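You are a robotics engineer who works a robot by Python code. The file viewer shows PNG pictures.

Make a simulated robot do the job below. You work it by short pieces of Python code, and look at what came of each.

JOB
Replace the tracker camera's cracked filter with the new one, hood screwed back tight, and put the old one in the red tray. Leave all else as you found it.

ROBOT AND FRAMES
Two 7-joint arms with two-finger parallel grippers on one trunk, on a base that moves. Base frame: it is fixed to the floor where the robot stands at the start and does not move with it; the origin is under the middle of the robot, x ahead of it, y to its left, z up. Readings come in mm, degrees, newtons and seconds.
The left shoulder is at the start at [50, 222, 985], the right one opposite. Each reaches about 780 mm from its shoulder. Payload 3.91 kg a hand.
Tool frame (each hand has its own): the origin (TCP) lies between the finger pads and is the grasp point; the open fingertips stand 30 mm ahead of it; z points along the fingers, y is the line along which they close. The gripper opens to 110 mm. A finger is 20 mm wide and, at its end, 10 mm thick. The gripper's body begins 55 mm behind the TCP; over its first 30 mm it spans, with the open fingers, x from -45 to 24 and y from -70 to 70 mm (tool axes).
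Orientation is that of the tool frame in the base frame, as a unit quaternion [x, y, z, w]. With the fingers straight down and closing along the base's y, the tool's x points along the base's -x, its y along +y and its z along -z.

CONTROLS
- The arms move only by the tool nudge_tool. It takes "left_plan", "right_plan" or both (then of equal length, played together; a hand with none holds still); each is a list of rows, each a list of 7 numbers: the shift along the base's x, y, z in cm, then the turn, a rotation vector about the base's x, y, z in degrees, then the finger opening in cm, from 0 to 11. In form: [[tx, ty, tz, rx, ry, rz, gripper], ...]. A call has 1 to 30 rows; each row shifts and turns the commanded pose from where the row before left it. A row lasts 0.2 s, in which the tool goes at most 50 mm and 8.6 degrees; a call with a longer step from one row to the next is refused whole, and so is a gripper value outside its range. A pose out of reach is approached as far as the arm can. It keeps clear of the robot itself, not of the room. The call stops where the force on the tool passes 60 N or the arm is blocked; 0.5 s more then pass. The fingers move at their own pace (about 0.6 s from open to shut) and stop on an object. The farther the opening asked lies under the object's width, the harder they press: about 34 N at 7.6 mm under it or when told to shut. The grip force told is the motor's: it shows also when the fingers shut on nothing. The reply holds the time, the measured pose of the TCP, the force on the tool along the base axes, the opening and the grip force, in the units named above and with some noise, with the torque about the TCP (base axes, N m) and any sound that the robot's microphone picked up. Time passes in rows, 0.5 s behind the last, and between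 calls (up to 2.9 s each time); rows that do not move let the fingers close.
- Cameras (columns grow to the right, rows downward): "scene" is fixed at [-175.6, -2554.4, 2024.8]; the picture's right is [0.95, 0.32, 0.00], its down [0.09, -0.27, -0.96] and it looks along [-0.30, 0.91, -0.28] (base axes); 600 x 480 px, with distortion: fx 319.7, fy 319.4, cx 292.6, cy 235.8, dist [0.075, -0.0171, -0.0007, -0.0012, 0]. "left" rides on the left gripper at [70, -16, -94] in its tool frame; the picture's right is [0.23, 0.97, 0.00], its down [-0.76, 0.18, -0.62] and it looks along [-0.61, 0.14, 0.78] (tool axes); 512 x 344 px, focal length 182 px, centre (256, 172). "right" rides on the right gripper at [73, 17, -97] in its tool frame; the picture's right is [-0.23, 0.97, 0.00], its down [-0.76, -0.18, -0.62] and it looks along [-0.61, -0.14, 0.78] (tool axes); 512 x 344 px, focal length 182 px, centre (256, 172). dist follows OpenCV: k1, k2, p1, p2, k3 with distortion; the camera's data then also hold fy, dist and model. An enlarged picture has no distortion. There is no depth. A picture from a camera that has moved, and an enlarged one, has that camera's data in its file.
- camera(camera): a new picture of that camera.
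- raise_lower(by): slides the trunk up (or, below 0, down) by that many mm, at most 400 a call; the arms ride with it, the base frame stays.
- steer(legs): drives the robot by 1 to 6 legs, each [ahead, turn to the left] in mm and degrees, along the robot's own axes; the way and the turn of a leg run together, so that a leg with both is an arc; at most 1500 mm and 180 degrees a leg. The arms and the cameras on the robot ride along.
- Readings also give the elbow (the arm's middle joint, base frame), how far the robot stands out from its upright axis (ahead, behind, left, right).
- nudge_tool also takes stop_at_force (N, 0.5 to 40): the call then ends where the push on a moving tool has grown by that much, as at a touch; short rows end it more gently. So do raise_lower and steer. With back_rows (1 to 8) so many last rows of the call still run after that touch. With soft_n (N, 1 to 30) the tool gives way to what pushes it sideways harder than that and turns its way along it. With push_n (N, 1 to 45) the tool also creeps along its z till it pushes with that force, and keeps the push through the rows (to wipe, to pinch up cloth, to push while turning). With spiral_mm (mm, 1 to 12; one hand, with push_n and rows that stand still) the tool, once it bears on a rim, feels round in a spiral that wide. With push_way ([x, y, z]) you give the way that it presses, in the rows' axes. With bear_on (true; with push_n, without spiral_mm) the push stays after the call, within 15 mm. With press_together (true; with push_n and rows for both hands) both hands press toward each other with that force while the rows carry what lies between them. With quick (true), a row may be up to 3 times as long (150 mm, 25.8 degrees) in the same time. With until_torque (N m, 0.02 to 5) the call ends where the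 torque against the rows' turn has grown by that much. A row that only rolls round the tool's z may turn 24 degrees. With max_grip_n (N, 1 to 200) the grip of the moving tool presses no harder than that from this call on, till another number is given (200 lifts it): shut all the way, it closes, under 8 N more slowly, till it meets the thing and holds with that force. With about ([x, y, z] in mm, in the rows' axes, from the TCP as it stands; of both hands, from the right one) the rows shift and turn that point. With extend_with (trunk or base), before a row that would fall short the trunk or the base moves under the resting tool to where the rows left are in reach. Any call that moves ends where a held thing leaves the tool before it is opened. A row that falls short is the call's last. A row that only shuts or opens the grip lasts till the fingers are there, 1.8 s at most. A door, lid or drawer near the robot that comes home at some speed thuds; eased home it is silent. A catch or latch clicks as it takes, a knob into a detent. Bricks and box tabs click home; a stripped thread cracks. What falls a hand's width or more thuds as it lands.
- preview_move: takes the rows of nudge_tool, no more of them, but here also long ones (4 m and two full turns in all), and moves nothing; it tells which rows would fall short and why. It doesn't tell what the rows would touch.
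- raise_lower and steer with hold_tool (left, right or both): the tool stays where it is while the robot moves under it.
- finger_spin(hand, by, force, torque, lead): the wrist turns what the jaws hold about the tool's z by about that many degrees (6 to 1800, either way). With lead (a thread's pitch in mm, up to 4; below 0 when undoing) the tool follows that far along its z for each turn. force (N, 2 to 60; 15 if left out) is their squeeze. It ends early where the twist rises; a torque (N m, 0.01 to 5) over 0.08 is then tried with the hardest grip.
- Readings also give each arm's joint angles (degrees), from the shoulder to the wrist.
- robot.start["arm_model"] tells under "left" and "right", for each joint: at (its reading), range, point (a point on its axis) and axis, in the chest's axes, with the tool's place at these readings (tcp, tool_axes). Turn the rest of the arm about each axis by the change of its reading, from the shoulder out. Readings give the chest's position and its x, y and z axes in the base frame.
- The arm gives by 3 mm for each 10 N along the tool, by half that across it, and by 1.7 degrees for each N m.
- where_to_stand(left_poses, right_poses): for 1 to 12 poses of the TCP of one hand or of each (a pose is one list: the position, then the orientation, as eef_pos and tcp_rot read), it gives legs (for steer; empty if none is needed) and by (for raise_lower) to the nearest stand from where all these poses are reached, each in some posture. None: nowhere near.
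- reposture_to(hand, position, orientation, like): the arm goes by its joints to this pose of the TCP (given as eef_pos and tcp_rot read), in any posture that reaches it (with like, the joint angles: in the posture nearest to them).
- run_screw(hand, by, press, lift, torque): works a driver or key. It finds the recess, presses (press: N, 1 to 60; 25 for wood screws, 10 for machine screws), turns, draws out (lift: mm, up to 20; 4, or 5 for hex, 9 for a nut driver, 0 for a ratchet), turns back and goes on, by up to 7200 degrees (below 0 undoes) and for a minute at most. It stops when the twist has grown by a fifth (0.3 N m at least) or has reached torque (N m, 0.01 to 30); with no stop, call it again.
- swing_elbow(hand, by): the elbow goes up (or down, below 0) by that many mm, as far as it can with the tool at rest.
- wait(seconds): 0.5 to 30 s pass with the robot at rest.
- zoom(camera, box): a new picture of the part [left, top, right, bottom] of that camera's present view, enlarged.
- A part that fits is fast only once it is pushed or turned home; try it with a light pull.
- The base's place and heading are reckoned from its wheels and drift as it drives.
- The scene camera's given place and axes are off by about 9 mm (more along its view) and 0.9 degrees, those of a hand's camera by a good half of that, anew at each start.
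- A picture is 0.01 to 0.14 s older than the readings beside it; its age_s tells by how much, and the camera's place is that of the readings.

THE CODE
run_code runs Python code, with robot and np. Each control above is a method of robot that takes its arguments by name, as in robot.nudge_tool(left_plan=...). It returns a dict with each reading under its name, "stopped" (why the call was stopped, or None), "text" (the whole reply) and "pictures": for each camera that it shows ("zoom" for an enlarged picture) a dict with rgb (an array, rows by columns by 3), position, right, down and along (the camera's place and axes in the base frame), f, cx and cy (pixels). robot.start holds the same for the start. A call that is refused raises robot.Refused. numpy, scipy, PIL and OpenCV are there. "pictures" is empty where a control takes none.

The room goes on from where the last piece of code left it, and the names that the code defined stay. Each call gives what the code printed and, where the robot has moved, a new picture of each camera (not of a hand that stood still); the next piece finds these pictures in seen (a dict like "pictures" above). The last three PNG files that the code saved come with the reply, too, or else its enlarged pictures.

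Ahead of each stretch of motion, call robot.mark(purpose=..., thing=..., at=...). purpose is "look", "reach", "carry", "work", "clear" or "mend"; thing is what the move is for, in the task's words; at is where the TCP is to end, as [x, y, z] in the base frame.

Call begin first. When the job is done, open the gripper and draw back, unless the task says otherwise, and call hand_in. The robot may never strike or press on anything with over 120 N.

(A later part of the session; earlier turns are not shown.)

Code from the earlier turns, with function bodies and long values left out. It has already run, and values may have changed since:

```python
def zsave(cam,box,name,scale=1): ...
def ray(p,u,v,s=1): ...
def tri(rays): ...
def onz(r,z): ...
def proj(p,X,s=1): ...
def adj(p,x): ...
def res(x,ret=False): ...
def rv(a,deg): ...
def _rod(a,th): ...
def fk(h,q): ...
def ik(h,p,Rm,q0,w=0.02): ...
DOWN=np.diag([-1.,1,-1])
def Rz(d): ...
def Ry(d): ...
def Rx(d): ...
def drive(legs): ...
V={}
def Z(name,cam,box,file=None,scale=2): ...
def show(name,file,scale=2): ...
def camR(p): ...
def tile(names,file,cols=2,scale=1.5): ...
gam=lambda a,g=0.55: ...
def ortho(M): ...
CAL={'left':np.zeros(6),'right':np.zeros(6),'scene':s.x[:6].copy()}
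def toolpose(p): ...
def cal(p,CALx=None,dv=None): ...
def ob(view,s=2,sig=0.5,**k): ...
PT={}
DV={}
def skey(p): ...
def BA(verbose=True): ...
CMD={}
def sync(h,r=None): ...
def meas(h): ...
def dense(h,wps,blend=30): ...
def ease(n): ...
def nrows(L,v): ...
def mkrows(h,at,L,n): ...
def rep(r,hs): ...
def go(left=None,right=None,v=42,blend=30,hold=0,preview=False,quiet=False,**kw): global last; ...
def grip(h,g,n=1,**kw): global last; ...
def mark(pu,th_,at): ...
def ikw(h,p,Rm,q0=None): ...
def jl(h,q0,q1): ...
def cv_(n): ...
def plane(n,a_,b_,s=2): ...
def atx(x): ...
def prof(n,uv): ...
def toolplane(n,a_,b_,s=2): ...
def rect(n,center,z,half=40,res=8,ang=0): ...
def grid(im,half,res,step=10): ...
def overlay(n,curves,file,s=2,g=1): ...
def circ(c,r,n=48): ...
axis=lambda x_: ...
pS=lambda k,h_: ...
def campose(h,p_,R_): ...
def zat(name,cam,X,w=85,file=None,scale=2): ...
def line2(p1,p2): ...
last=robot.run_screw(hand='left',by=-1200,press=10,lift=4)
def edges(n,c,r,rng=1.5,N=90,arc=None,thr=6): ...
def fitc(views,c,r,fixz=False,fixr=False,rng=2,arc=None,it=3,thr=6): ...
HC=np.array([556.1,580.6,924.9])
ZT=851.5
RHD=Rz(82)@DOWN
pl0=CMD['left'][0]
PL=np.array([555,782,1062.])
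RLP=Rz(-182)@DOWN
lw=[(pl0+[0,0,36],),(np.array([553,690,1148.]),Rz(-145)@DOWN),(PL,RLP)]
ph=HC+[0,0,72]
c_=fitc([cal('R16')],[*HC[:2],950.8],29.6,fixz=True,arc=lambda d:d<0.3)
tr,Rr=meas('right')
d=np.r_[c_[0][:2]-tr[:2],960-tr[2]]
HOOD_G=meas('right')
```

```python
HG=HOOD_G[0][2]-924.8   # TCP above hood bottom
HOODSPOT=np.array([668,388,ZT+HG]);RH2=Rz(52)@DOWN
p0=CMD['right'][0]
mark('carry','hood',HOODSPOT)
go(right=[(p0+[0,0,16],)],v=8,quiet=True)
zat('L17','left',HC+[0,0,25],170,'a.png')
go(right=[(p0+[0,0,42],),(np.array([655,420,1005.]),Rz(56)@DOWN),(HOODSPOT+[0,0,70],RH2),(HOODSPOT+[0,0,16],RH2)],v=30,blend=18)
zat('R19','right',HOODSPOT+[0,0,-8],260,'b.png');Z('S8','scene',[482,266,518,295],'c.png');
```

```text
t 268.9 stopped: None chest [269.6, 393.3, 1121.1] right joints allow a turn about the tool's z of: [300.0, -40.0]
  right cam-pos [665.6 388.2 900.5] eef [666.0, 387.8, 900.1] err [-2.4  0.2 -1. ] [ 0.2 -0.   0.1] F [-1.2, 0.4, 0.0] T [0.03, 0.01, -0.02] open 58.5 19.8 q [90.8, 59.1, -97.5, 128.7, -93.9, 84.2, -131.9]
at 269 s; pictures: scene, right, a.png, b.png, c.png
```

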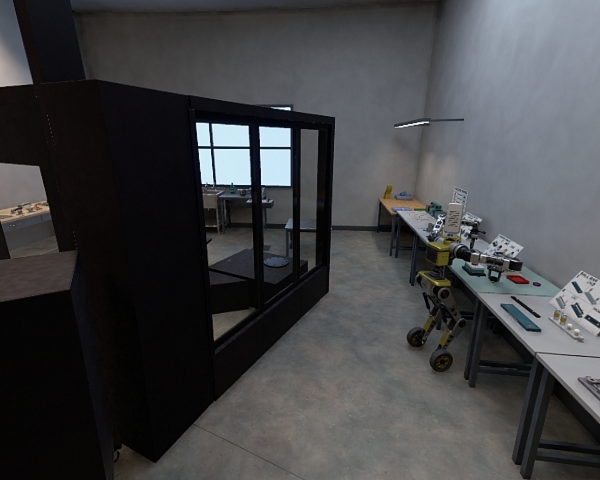

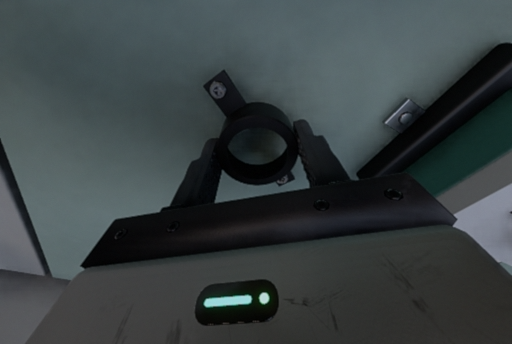

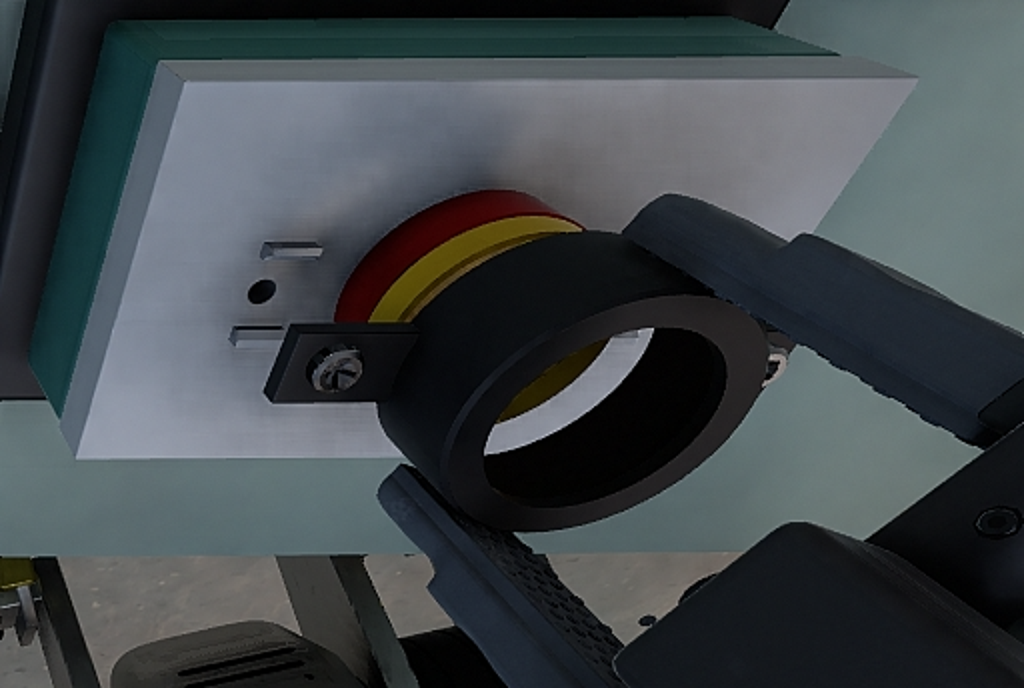

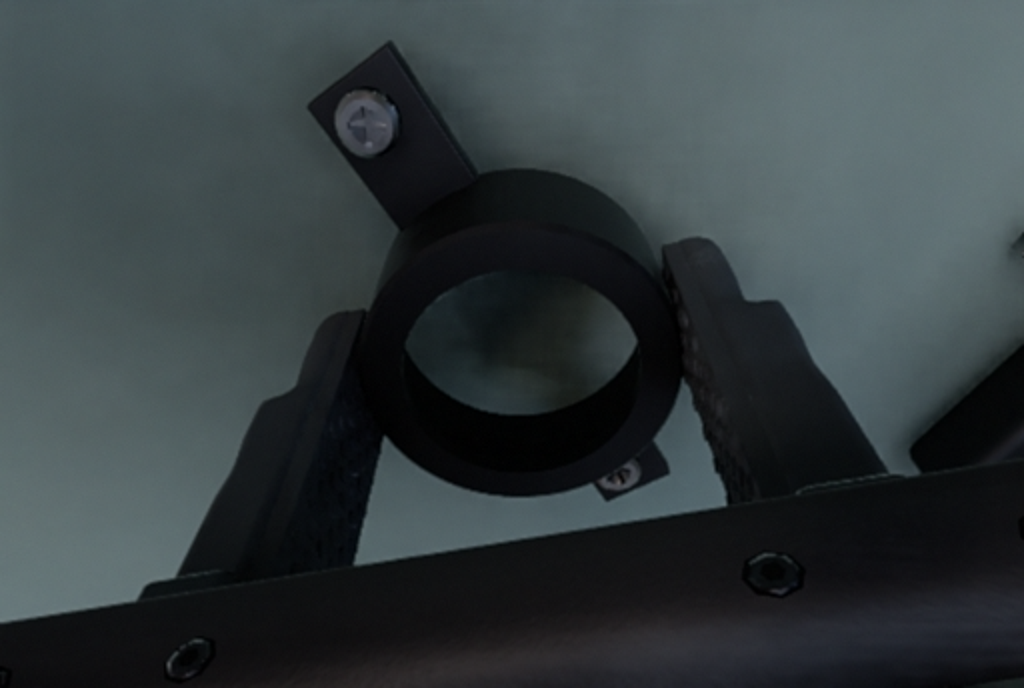

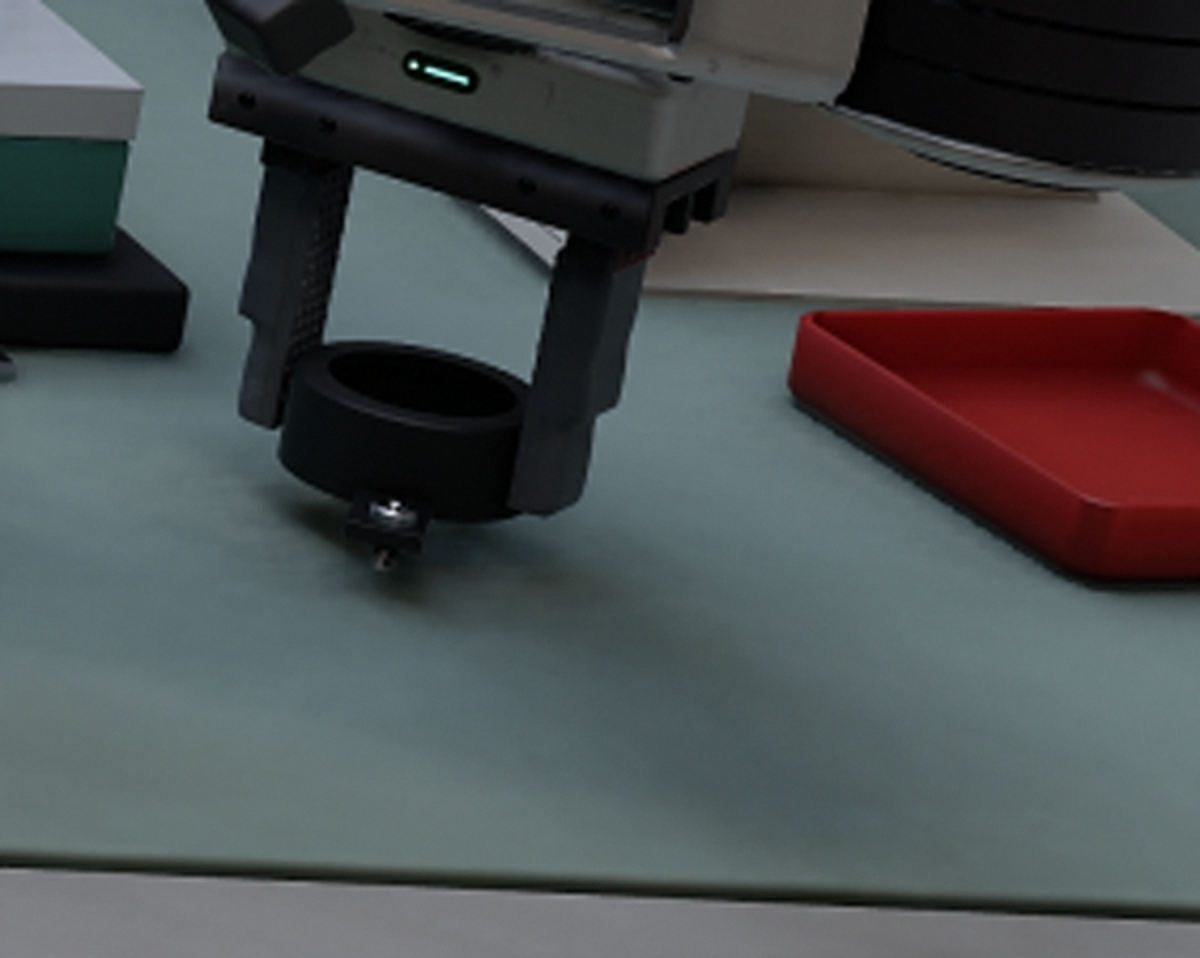

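```python
go(right=[(CMD['right'][0]+[0,0,-12],)],v=2.5,stop_at_force=4)
tr,Rr=meas('right')
HS=[HOOD_G[1].T@(PT[k]-HOOD_G[0]) for k in ('sR','sL')]
zat('R20','right',tr+Rr@HS[0],85,'a.png');Z('S9','scene',[486,273,506,289],'c.png');
```

```text
t 270.5 stopped: None chest [269.7, 393.3, 1121.0] right joints allow a turn about the tool's z of: [300.0, -40.0]
  right cam-pos [666.6 386.5 889.3] eef [668.0, 387.1, 889.8] err [-1.4 -1.5 -0.2] [0.2 0.1 0. ] F [0.3, 0.4, -0.7] T [0.0, 0.0, -0.02] open 58.5 20.1 q [89.4, 59.0, -98.3, 128.1, -95.7, 83.1, -132.2]
at 271 s; pictures: scene, right, a.png, c.png
```

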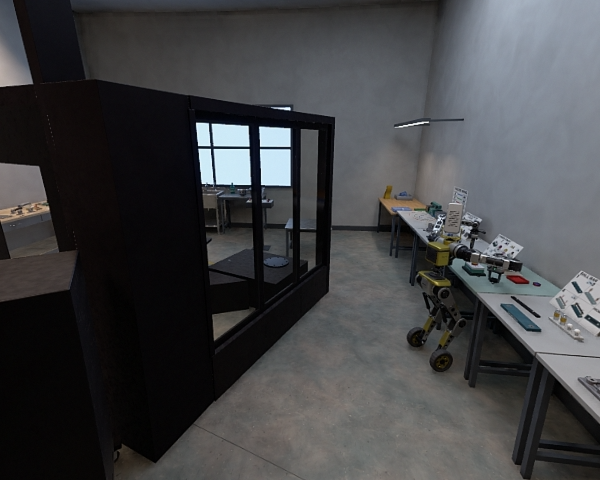

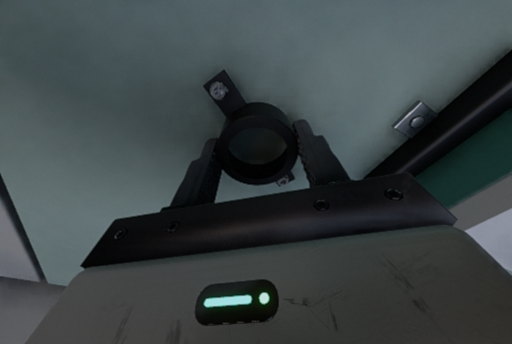

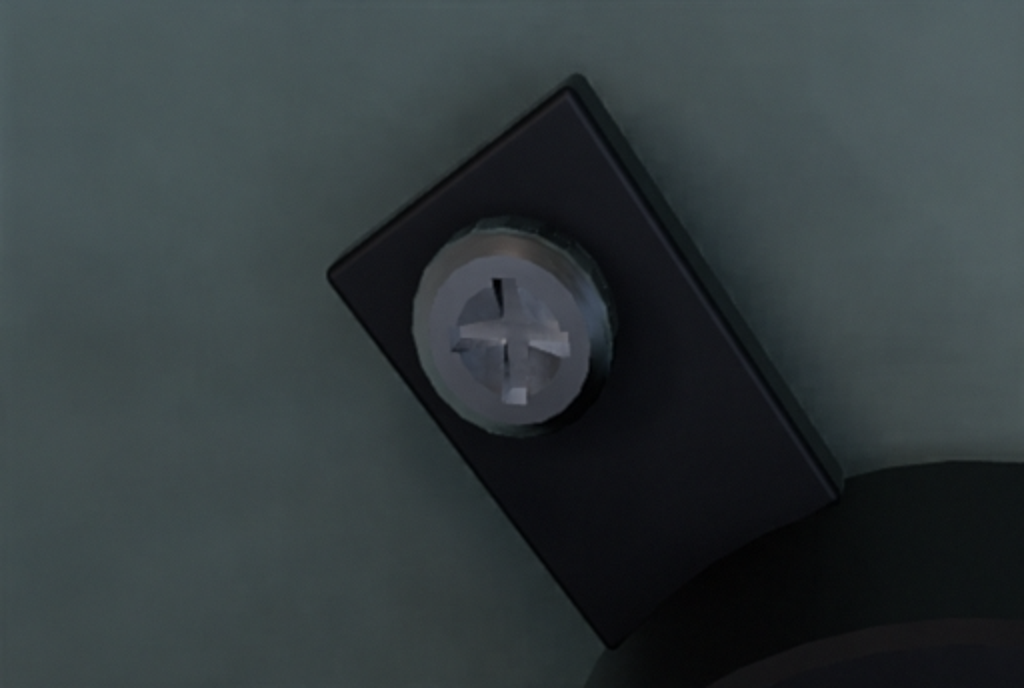

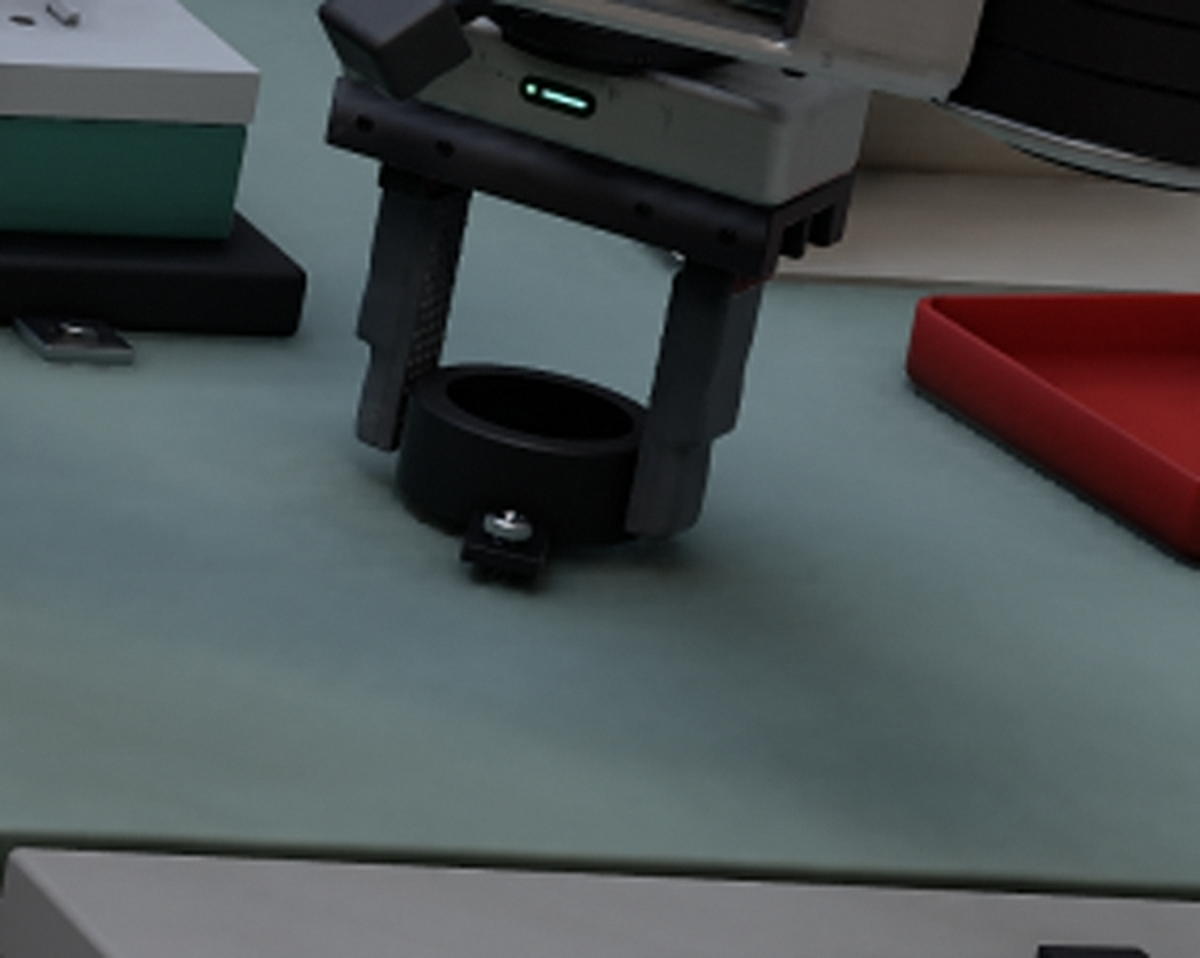

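```python
go(right=[(CMD['right'][0]+[0,0,-8],)],v=1.2,stop_at_force=3)
tr,Rr=meas('right');print(tr[2]-HG)
zat('R21','right',tr+[0,0,-24],260,'a.png');Z('S10','scene',[486,273,506,289],'c.png');zat('L18','left',HC+[0,0,12],150,'b.png');
```

```text
t 272.4 stopped: stopped in row 7 (right hand): the force on the tool changed by as much as was asked; the commanded pose now lies on the row's line, as far along as the tool got chest [269.6, 393.3, 1121.0] right joints allow a turn about the tool's z of: [300.0, -40.0] stopped in row 7 (right hand): the force on the tool changed by as much as was asked; the commanded pose now lies on the row's line, as far along as the tool got
  right cam-pos [668.2 387.5 884.6] eef [669.1, 388.3, 884.5] err [ 0.2 -0.5  3.1] [ 0.2  0.  -0. ] F [0.4, -0.5, -0.2] T [-0.02, -0.01, -0.05] open 58.5 20.0 q [88.6, 58.7, -98.7, 127.8, -96.6, 82.5, -132.2]
850.577033726397
at 272 s; pictures: scene, right, a.png, c.png, b.png
```

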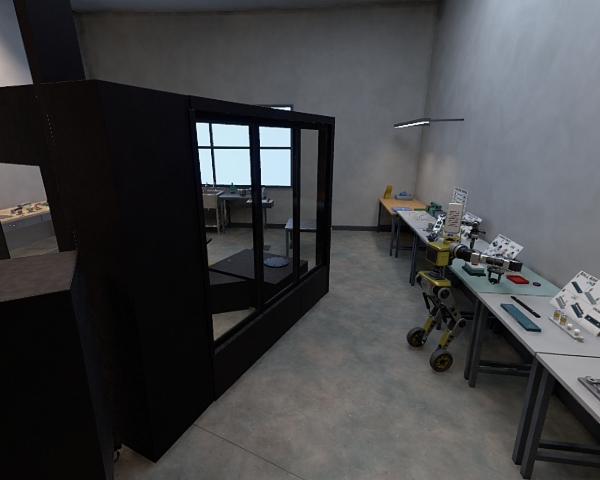

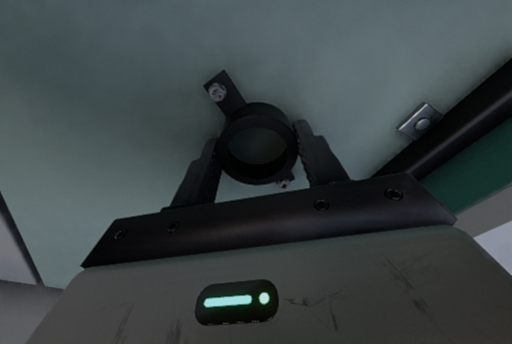

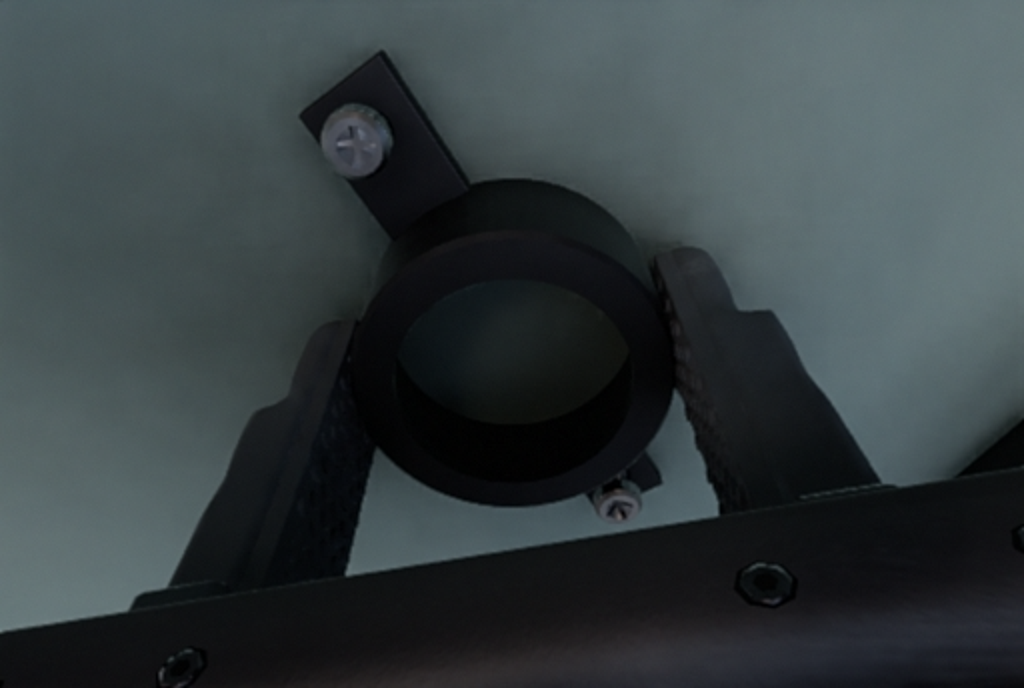

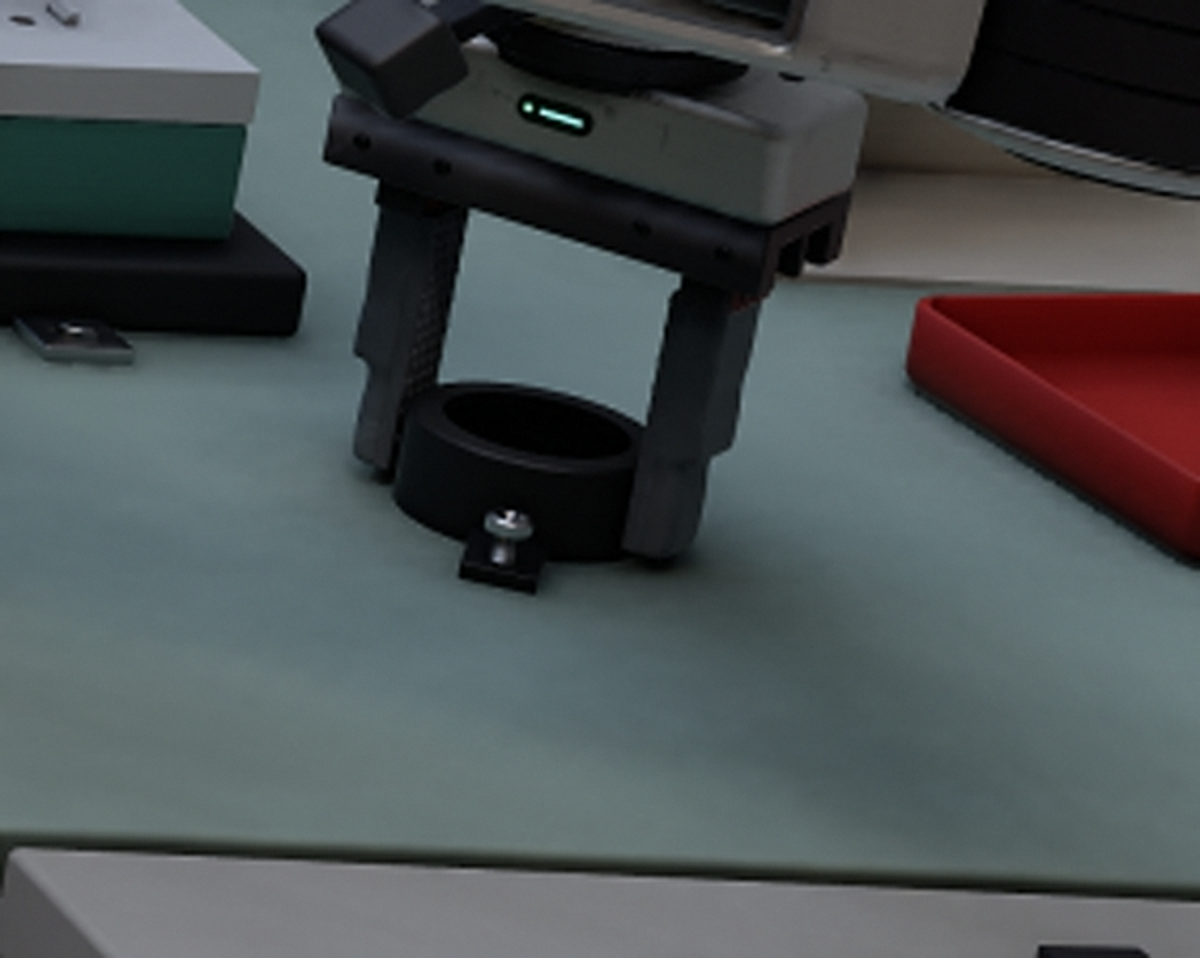

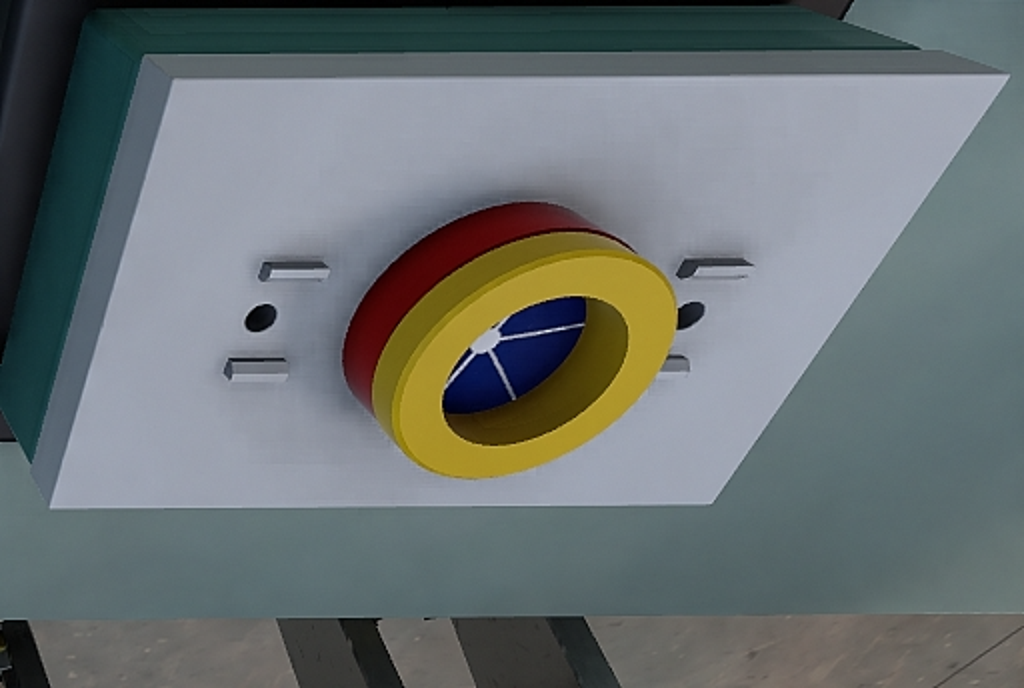

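```python
ZT=850.6;HOOD_T=meas('right')
print('ring top outer',fitc(['L18'],[*HC[:2],947],25.5,fixz=True,arc=lambda d:d<0))
for uv in [(420,296),(480,254),(540,234)]:
    o,d=ray(cal('L18'),*uv,2);zs=np.linspace(930,945,151);print(zs[np.argmin([abs(np.linalg.norm((onz((o,d),z)-HC)[:2])-25.5) for z in zs])],end=' ')
print('filter bottom',fitc(['L18'],[*HC[:2],925],25.5,fixz=True,arc=lambda d:d>0.1))
RH2=Rz(52)@DOWN
mark('clear','hood',HOOD_T[0]+[0,0,60])
grip('right',76)
p0=CMD['right'][0];RR=Rz(45)@DOWN
mark('reach','spacer ring',HC+[0,0,46])
go(right=[(p0+[0,0,75],RH2),(np.array([640,440,1003.]),None),(HC+[5,-8,78],RR,70),(HC+[0,0,60],RR,68)],blend=20)
zat('R22','right',HC+[0,0,20],200,'a.png');zat('L19','left',HC+[0,0,20],150,'b.png');
```

```text
ring top outer (array([555.7, 582.3, 947. ]), np.float64(25.81), 45, 0.05)
936.1 936.7 937.5 filter bottom (array([556.3, 582. , 925. ]), np.float64(25.87), 42, 0.05)
t 273.0 stopped: None chest [269.6, 393.3, 1121.0] left_mean force: [-0.07, -0.02, -0.68] right_mean force: [0.26, 0.1, 0.29] right joints allow a turn about the tool's z of: [300.0, -40.0]
  right cam-pos [668.3 387.5 884.6] eef [669.2, 388.3, 884.5] err [0.1 0.  0. ] [ 0.  0. -0.] F [-0.5, -0.3, 0.5] T [-0.01, 0.04, -0.02] open 75.7 0.1 q [88.6, 58.7, -98.7, 127.8, -96.6, 82.5, -132.2]
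t 275.4 stopped: None chest [269.6, 393.3, 1121.3] right joints allow a turn about the tool's z of: [330.0, -70.0]
  right cam-pos [551.4 581.9 980.1] eef [552.7, 581.9, 980.6] err [-4.7  1.3 -4.8] [0.  0.1 0.1] F [-0.2, -0.1, -0.1] T [-0.04, 0.0, -0.02] open 69.3 0.1 q [100.8, 12.7, -91.0, 107.1, -79.3, 88.2, -100.6]
at 275 s; pictures: scene, right, a.png, b.png
```

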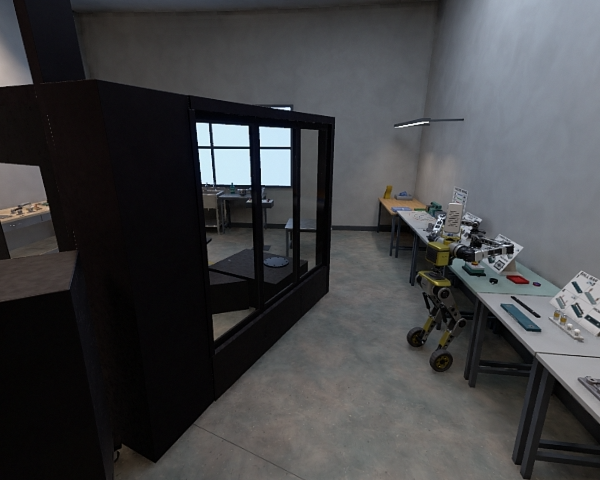

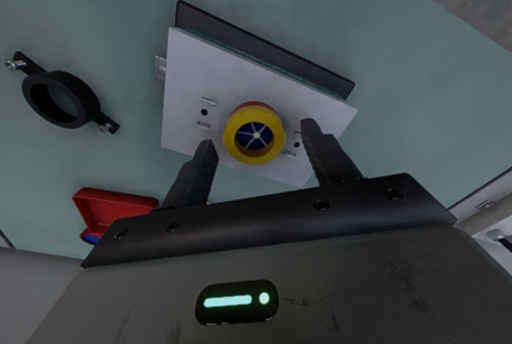

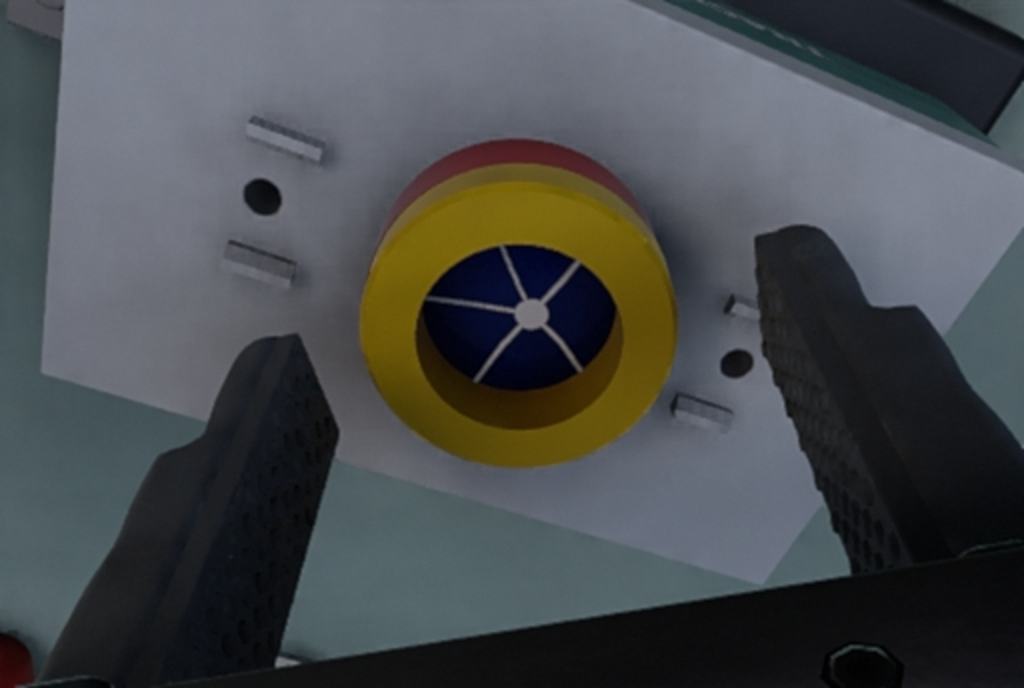

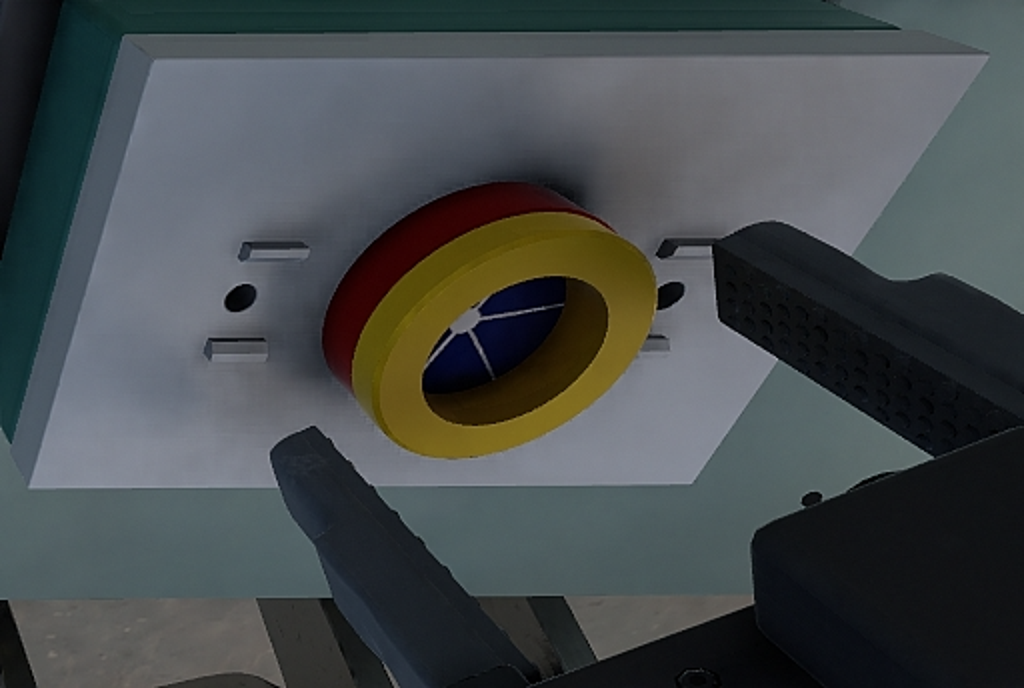

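```python
ob('R22',oR=(262,197),oL=(737,363),D=(41,373),C=(763,584));ob('L19',C=(154,58),D=(989,55),B=(29,488),A=(693,484),oL=(240,297))
BA(False);print(CAL,np.mean([PT[k] for k in 'ABCD'],0),PT.get('oL'),DV[skey(V['R22'])],DV[skey(V['L19'])])
print('oR',onz(ray(cv_('R22'),262,197,2),924.8))
vs=['R22','L19']
rt=fitc(vs,[*HC[:2],947.9],16.9,arc=lambda d:d>0.1);print('ring in',rt)
print('ring out',fitc(vs,[*HC[:2],947],25.7,arc=lambda d:d<0))
print('boundary',fitc(vs,[*HC[:2],938],25.7,fixr=True,arc=lambda d:d>0.3))
fb=fitc(vs,[*HC[:2],925],25.7,fixr=True,arc=lambda d:d>0.3);print('bottom',fb)
print(fitc([cal('R22')],[*HC[:2],947.9],16.9,fixz=True))
```

```text
{'left': array([ -0.7,  -0.1,  -0.4,  11.1,  -4.4, -12. ]), 'right': array([-0.2,  0.2, -0.4, -3.4, -2.5, -4.2]), 'scene': array([0., 0., 0., 0., 0., 0.])} [556.1 580.9 924.3] [546.9 625.9 923.8] [ 0.  -0.1 -0.   0.4  0.   0.5] [-0.   0.  -0.  -0.2 -0.   0.1]
oR [565.1 535.6 924.8]
ring in (array([555. , 581.2, 947.2]), np.float64(16.77), 79, 0.07)
ring out (array([554.8, 581. , 946.1]), np.float64(25.83), 90, 0.05)
boundary (array([554.8, 581.3, 937.5]), np.float64(25.7), 72, 0.06)
bottom (array([555.5, 581.1, 923.9]), np.float64(25.7), 69, 0.05)
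(array([553.9, 580.8, 947.9]), np.float64(16.61), 89, 0.05)
at 275 s; pictures: none, as the robot has not moved
```

```python
def rel(h,target):
    t,_=meas(h);return CMD[h][0]+(np.array(target,float)-t)
go(right=[(rel('right',[554.6,581.0,969.6]),RR,60)],v=8)
tr,_=meas('right')
if abs(tr[2]-969.3)>1.3: go(right=[(rel('right',[554.6,581.0,969.3]),RR,56)])
grip('right',0,max_grip_n=15)
RING_G=meas('right');zat('R23','right',RING_G[0]+[0,0,-25],200,'a.png')
mark('carry','spacer ring',[712,515,884])
sync('right')
go(right=[(CMD['right'][0]+[0,0,22],)],v=7)
zat('L20','left',HC+[0,0,25],150,'b.png');zat('R24','right',meas('right')[0]+[0,0,-25],200,'c.png');
```

```text
t 276.1 stopped: None chest [269.6, 393.3, 1121.3] right joints allow a turn about the tool's z of: [330.0, -70.0]
  right cam-pos [554.9 581.1 973.2] eef [555.8, 580.4, 972.9] err [-4.4  1.4 -1.2] [-0.1  0.1  0.1] F [-0.1, 0.2, -1.2] T [0.01, 0.01, 0.02] open 59.7 0.0 q [100.0, 13.3, -91.7, 107.3, -80.4, 87.6, -101.1]
t 276.6 stopped: None chest [269.7, 393.3, 1121.3] right joints allow a turn about the tool's z of: [330.0, -70.0]
  right cam-pos [555.8 580.2 968.6] eef [556.3, 580.1, 969.5] err [-3.1  0.6 -1.9] [0.  0.2 0.1] F [0.6, 0.0, 0.1] T [-0.04, -0.01, -0.02] open 55.9 0.1 q [99.6, 13.5, -92.1, 107.6, -80.9, 87.3, -101.0]
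t 277.5 stopped: None chest [269.6, 393.3, 1121.3] left_mean force: [-0.14, -0.3, -0.95] right_mean force: [-0.14, 0.12, -0.15] right joints allow a turn about the tool's z of: [330.0, -70.0]
  right cam-pos [555.8 580.2 968.6] eef [556.2, 580.2, 969.5] err [-3.1  0.6 -1.9] [0.  0.2 0.1] F [-1.0, 1.1, -0.3] T [0.01, 0.0, 0.01] open 50.4 13.6 q [99.6, 13.4, -92.1, 107.6, -80.9, 87.3, -101.0]
t 278.9 stopped: None chest [269.6, 393.4, 1121.3] right joints allow a turn about the tool's z of: [330.0, -70.0]
  right cam-pos [556.5 579.5 991.7] eef [556.7, 579.3, 992.5] err [ 0.7 -0.7  1. ] [-0.   0.   0.1] F [0.3, -0.2, -0.1] T [0.01, 0.01, -0.01] open 50.5 13.3 q [101.6, 13.7, -89.8, 106.9, -78.2, 89.4, -101.6]
at 279 s; pictures: scene, right, a.png, b.png, c.png
```

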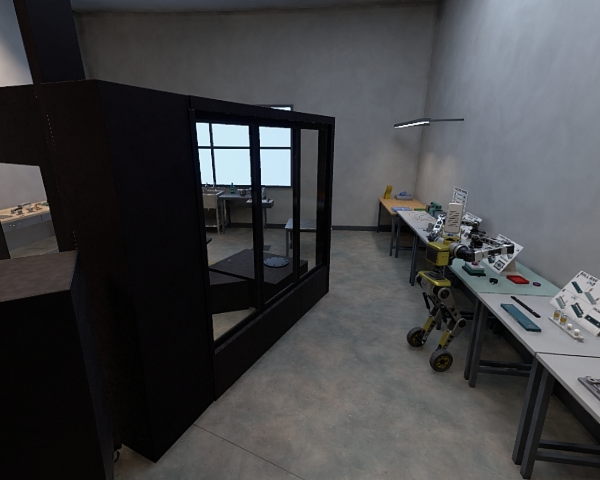

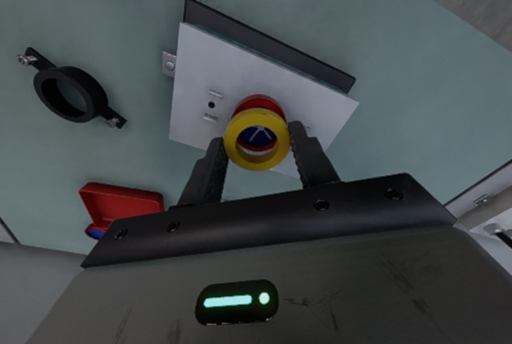

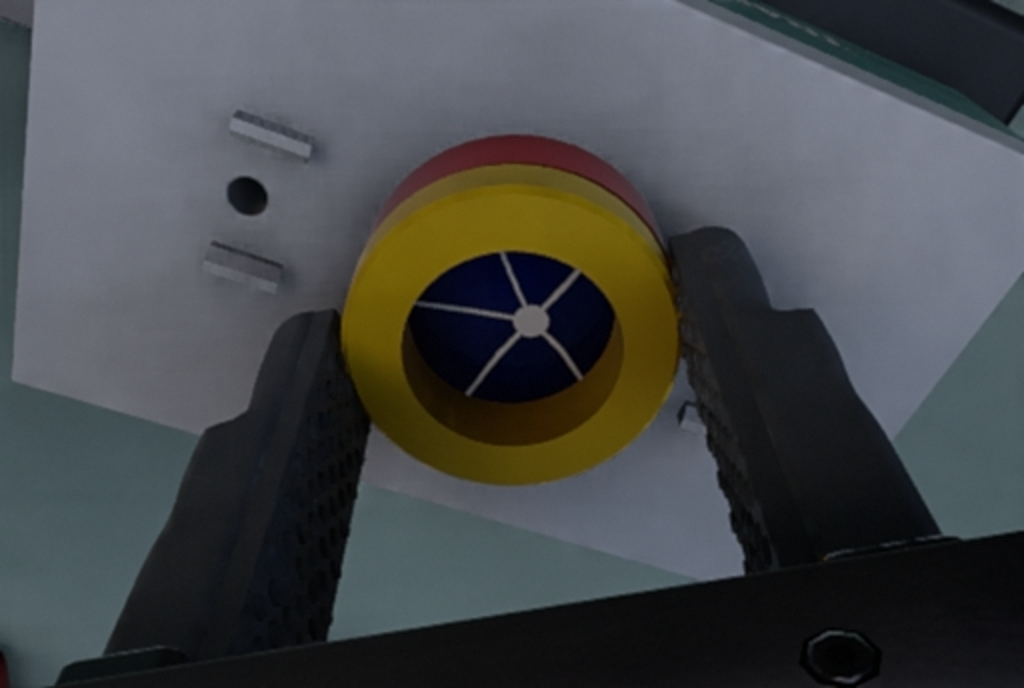

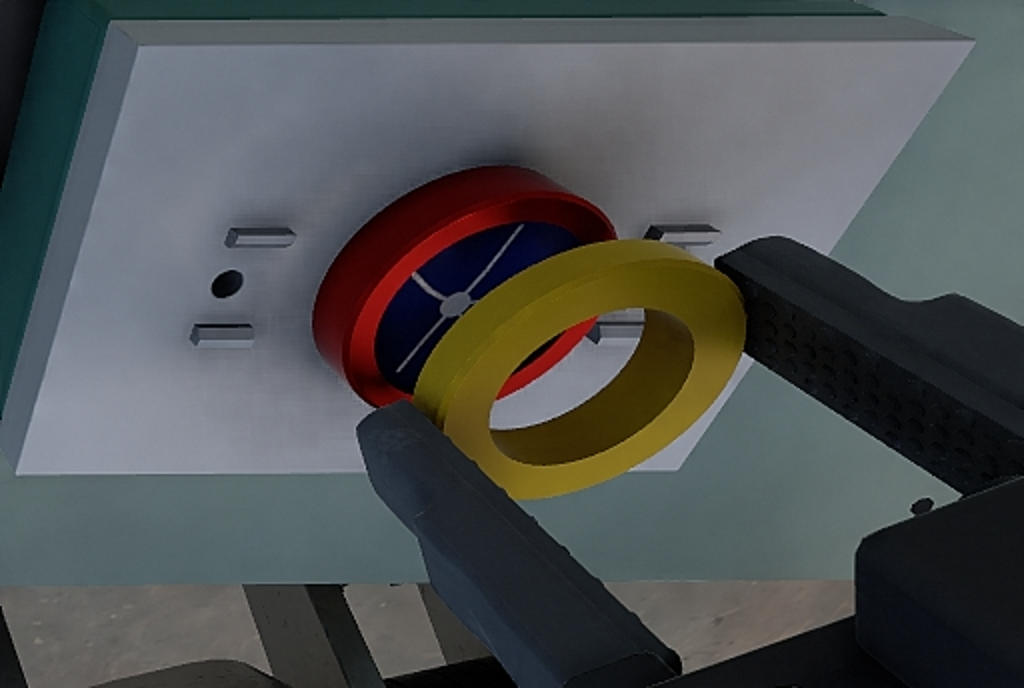

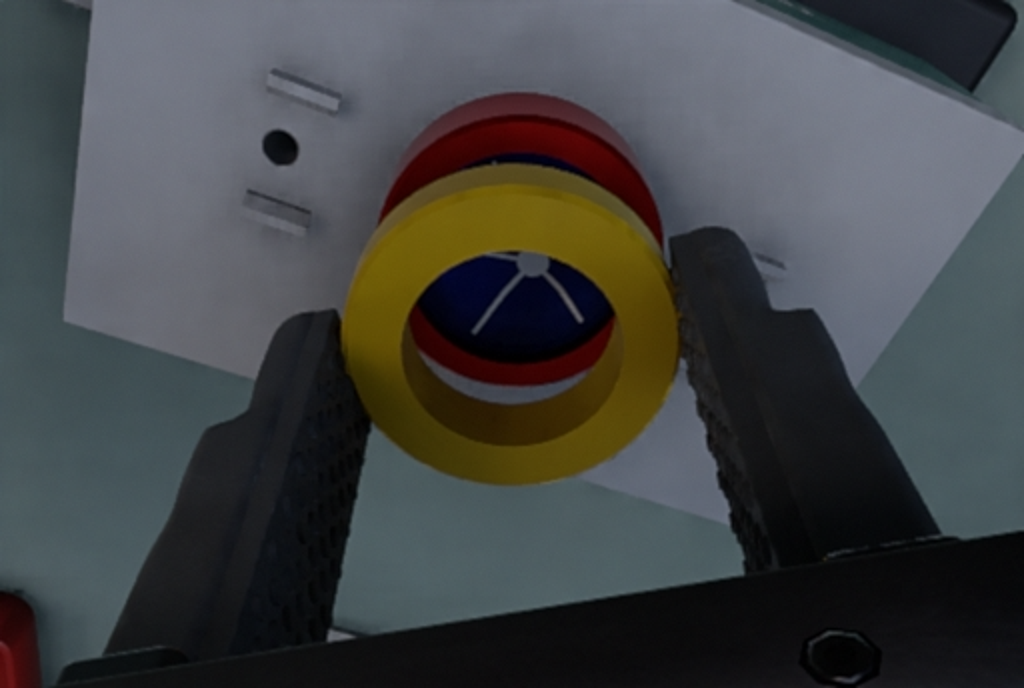

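```python
RSPOT=np.array([712,515,882.2])
p0=CMD['right'][0]
go(right=[(p0+[12,-5,6],RR),(np.array([700,520,992.]),RR),(RSPOT+[0,0,50],RR),(RSPOT+[0,0,8],RR)],v=34,blend=20)
go(right=[(rel('right',RSPOT+[0,0,-4]),)],v=2,stop_at_force=3)
if last['stopped']:
    RING_T=meas('right');zat('R25','right',RING_T[0]+[0,0,-25],200,'a.png')
    mark('clear','spacer ring',RING_T[0]+[0,0,60])
    grip('right',66)
    mark('reach','cracked filter',HC+[0,0,33])
    p0=CMD['right'][0];RF=Rz(50)@DOWN
    go(right=[(p0+[0,0,70],RR),(np.array([680,528,992.]),None),(HC+[8,-4,70],RF,68),(HC+[0,0,54],RF,66)],blend=20)
    zat('R26','right',HC+[0,0,12],200,'b.png');zat('L21','left',HC+[0,0,15],150,'c.png');
```

```text
t 281.4 stopped: None chest [269.5, 393.3, 1121.1] right joints allow a turn about the tool's z of: [300.0, -40.0]
  right cam-pos [713.1 516.3 891.6] eef [714.1, 516.4, 891.6] err [1.1 1.3 1.4] [-0.3 -0.4 -0.2] F [-0.5, 0.4, 0.4] T [0.0, -0.01, -0.01] open 50.5 13.4 q [90.5, 33.5, -97.8, 99.5, -91.3, 82.8, -128.2]
t 283.4 stopped: stopped in row 7 (right hand): the force on the tool changed by as much as was asked; the commanded pose now lies on the row's line, as far along as the tool got chest [269.6, 393.3, 1121.0] right joints allow a turn about the tool's z of: [300.0, -40.0] stopped in row 7 (right hand): the force on the tool changed by as much as was asked; the commanded pose now lies on the row's line, as far along as the tool got
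  right cam-pos [712.9 512.5 883.5] eef [713.5, 513.1, 884.1] err [ 2.  -1.1  6.7] [-0.2 -0.4 -0.4] F [0.0, 0.7, 0.2] T [0.03, 0.0, -0.02] open 50.5 13.3 q [89.6, 33.9, -98.2, 100.0, -92.2, 82.1, -128.0]
t 283.9 stopped: None chest [269.6, 393.3, 1121.0] left_mean force: [-0.12, -0.11, -0.87] right_mean force: [-0.14, -0.19, -0.19] right joints allow a turn about the tool's z of: [300.0, -40.0]
  right cam-pos [712.9 512.6 883.5] eef [713.5, 513.1, 884.0] err [-0.   0.1 -0. ] [-0.  0.  0.] F [-0.1, -1.0, -0.5] T [0.01, -0.02, 0.01] open 65.5 0.0 q [89.6, 33.9, -98.2, 100.0, -92.2, 82.1, -128.0]
t 286.3 stopped: None chest [270.2, 393.3, 1120.7] right joints allow a turn about the tool's z of: [330.0, -60.0]
  right cam-pos [554.7 580.5 977.4] eef [555.7, 580.5, 977.9] err [-1.4 -0.1 -1.5] [-0.   0.   0.1] F [0.5, -0.1, 0.1] T [-0.04, -0.01, -0.01] open 65.5 0.1 q [99.7, 13.3, -90.6, 107.3, -80.4, 88.7, -106.0]
at 286 s; pictures: scene, right, a.png, b.png, c.png
```

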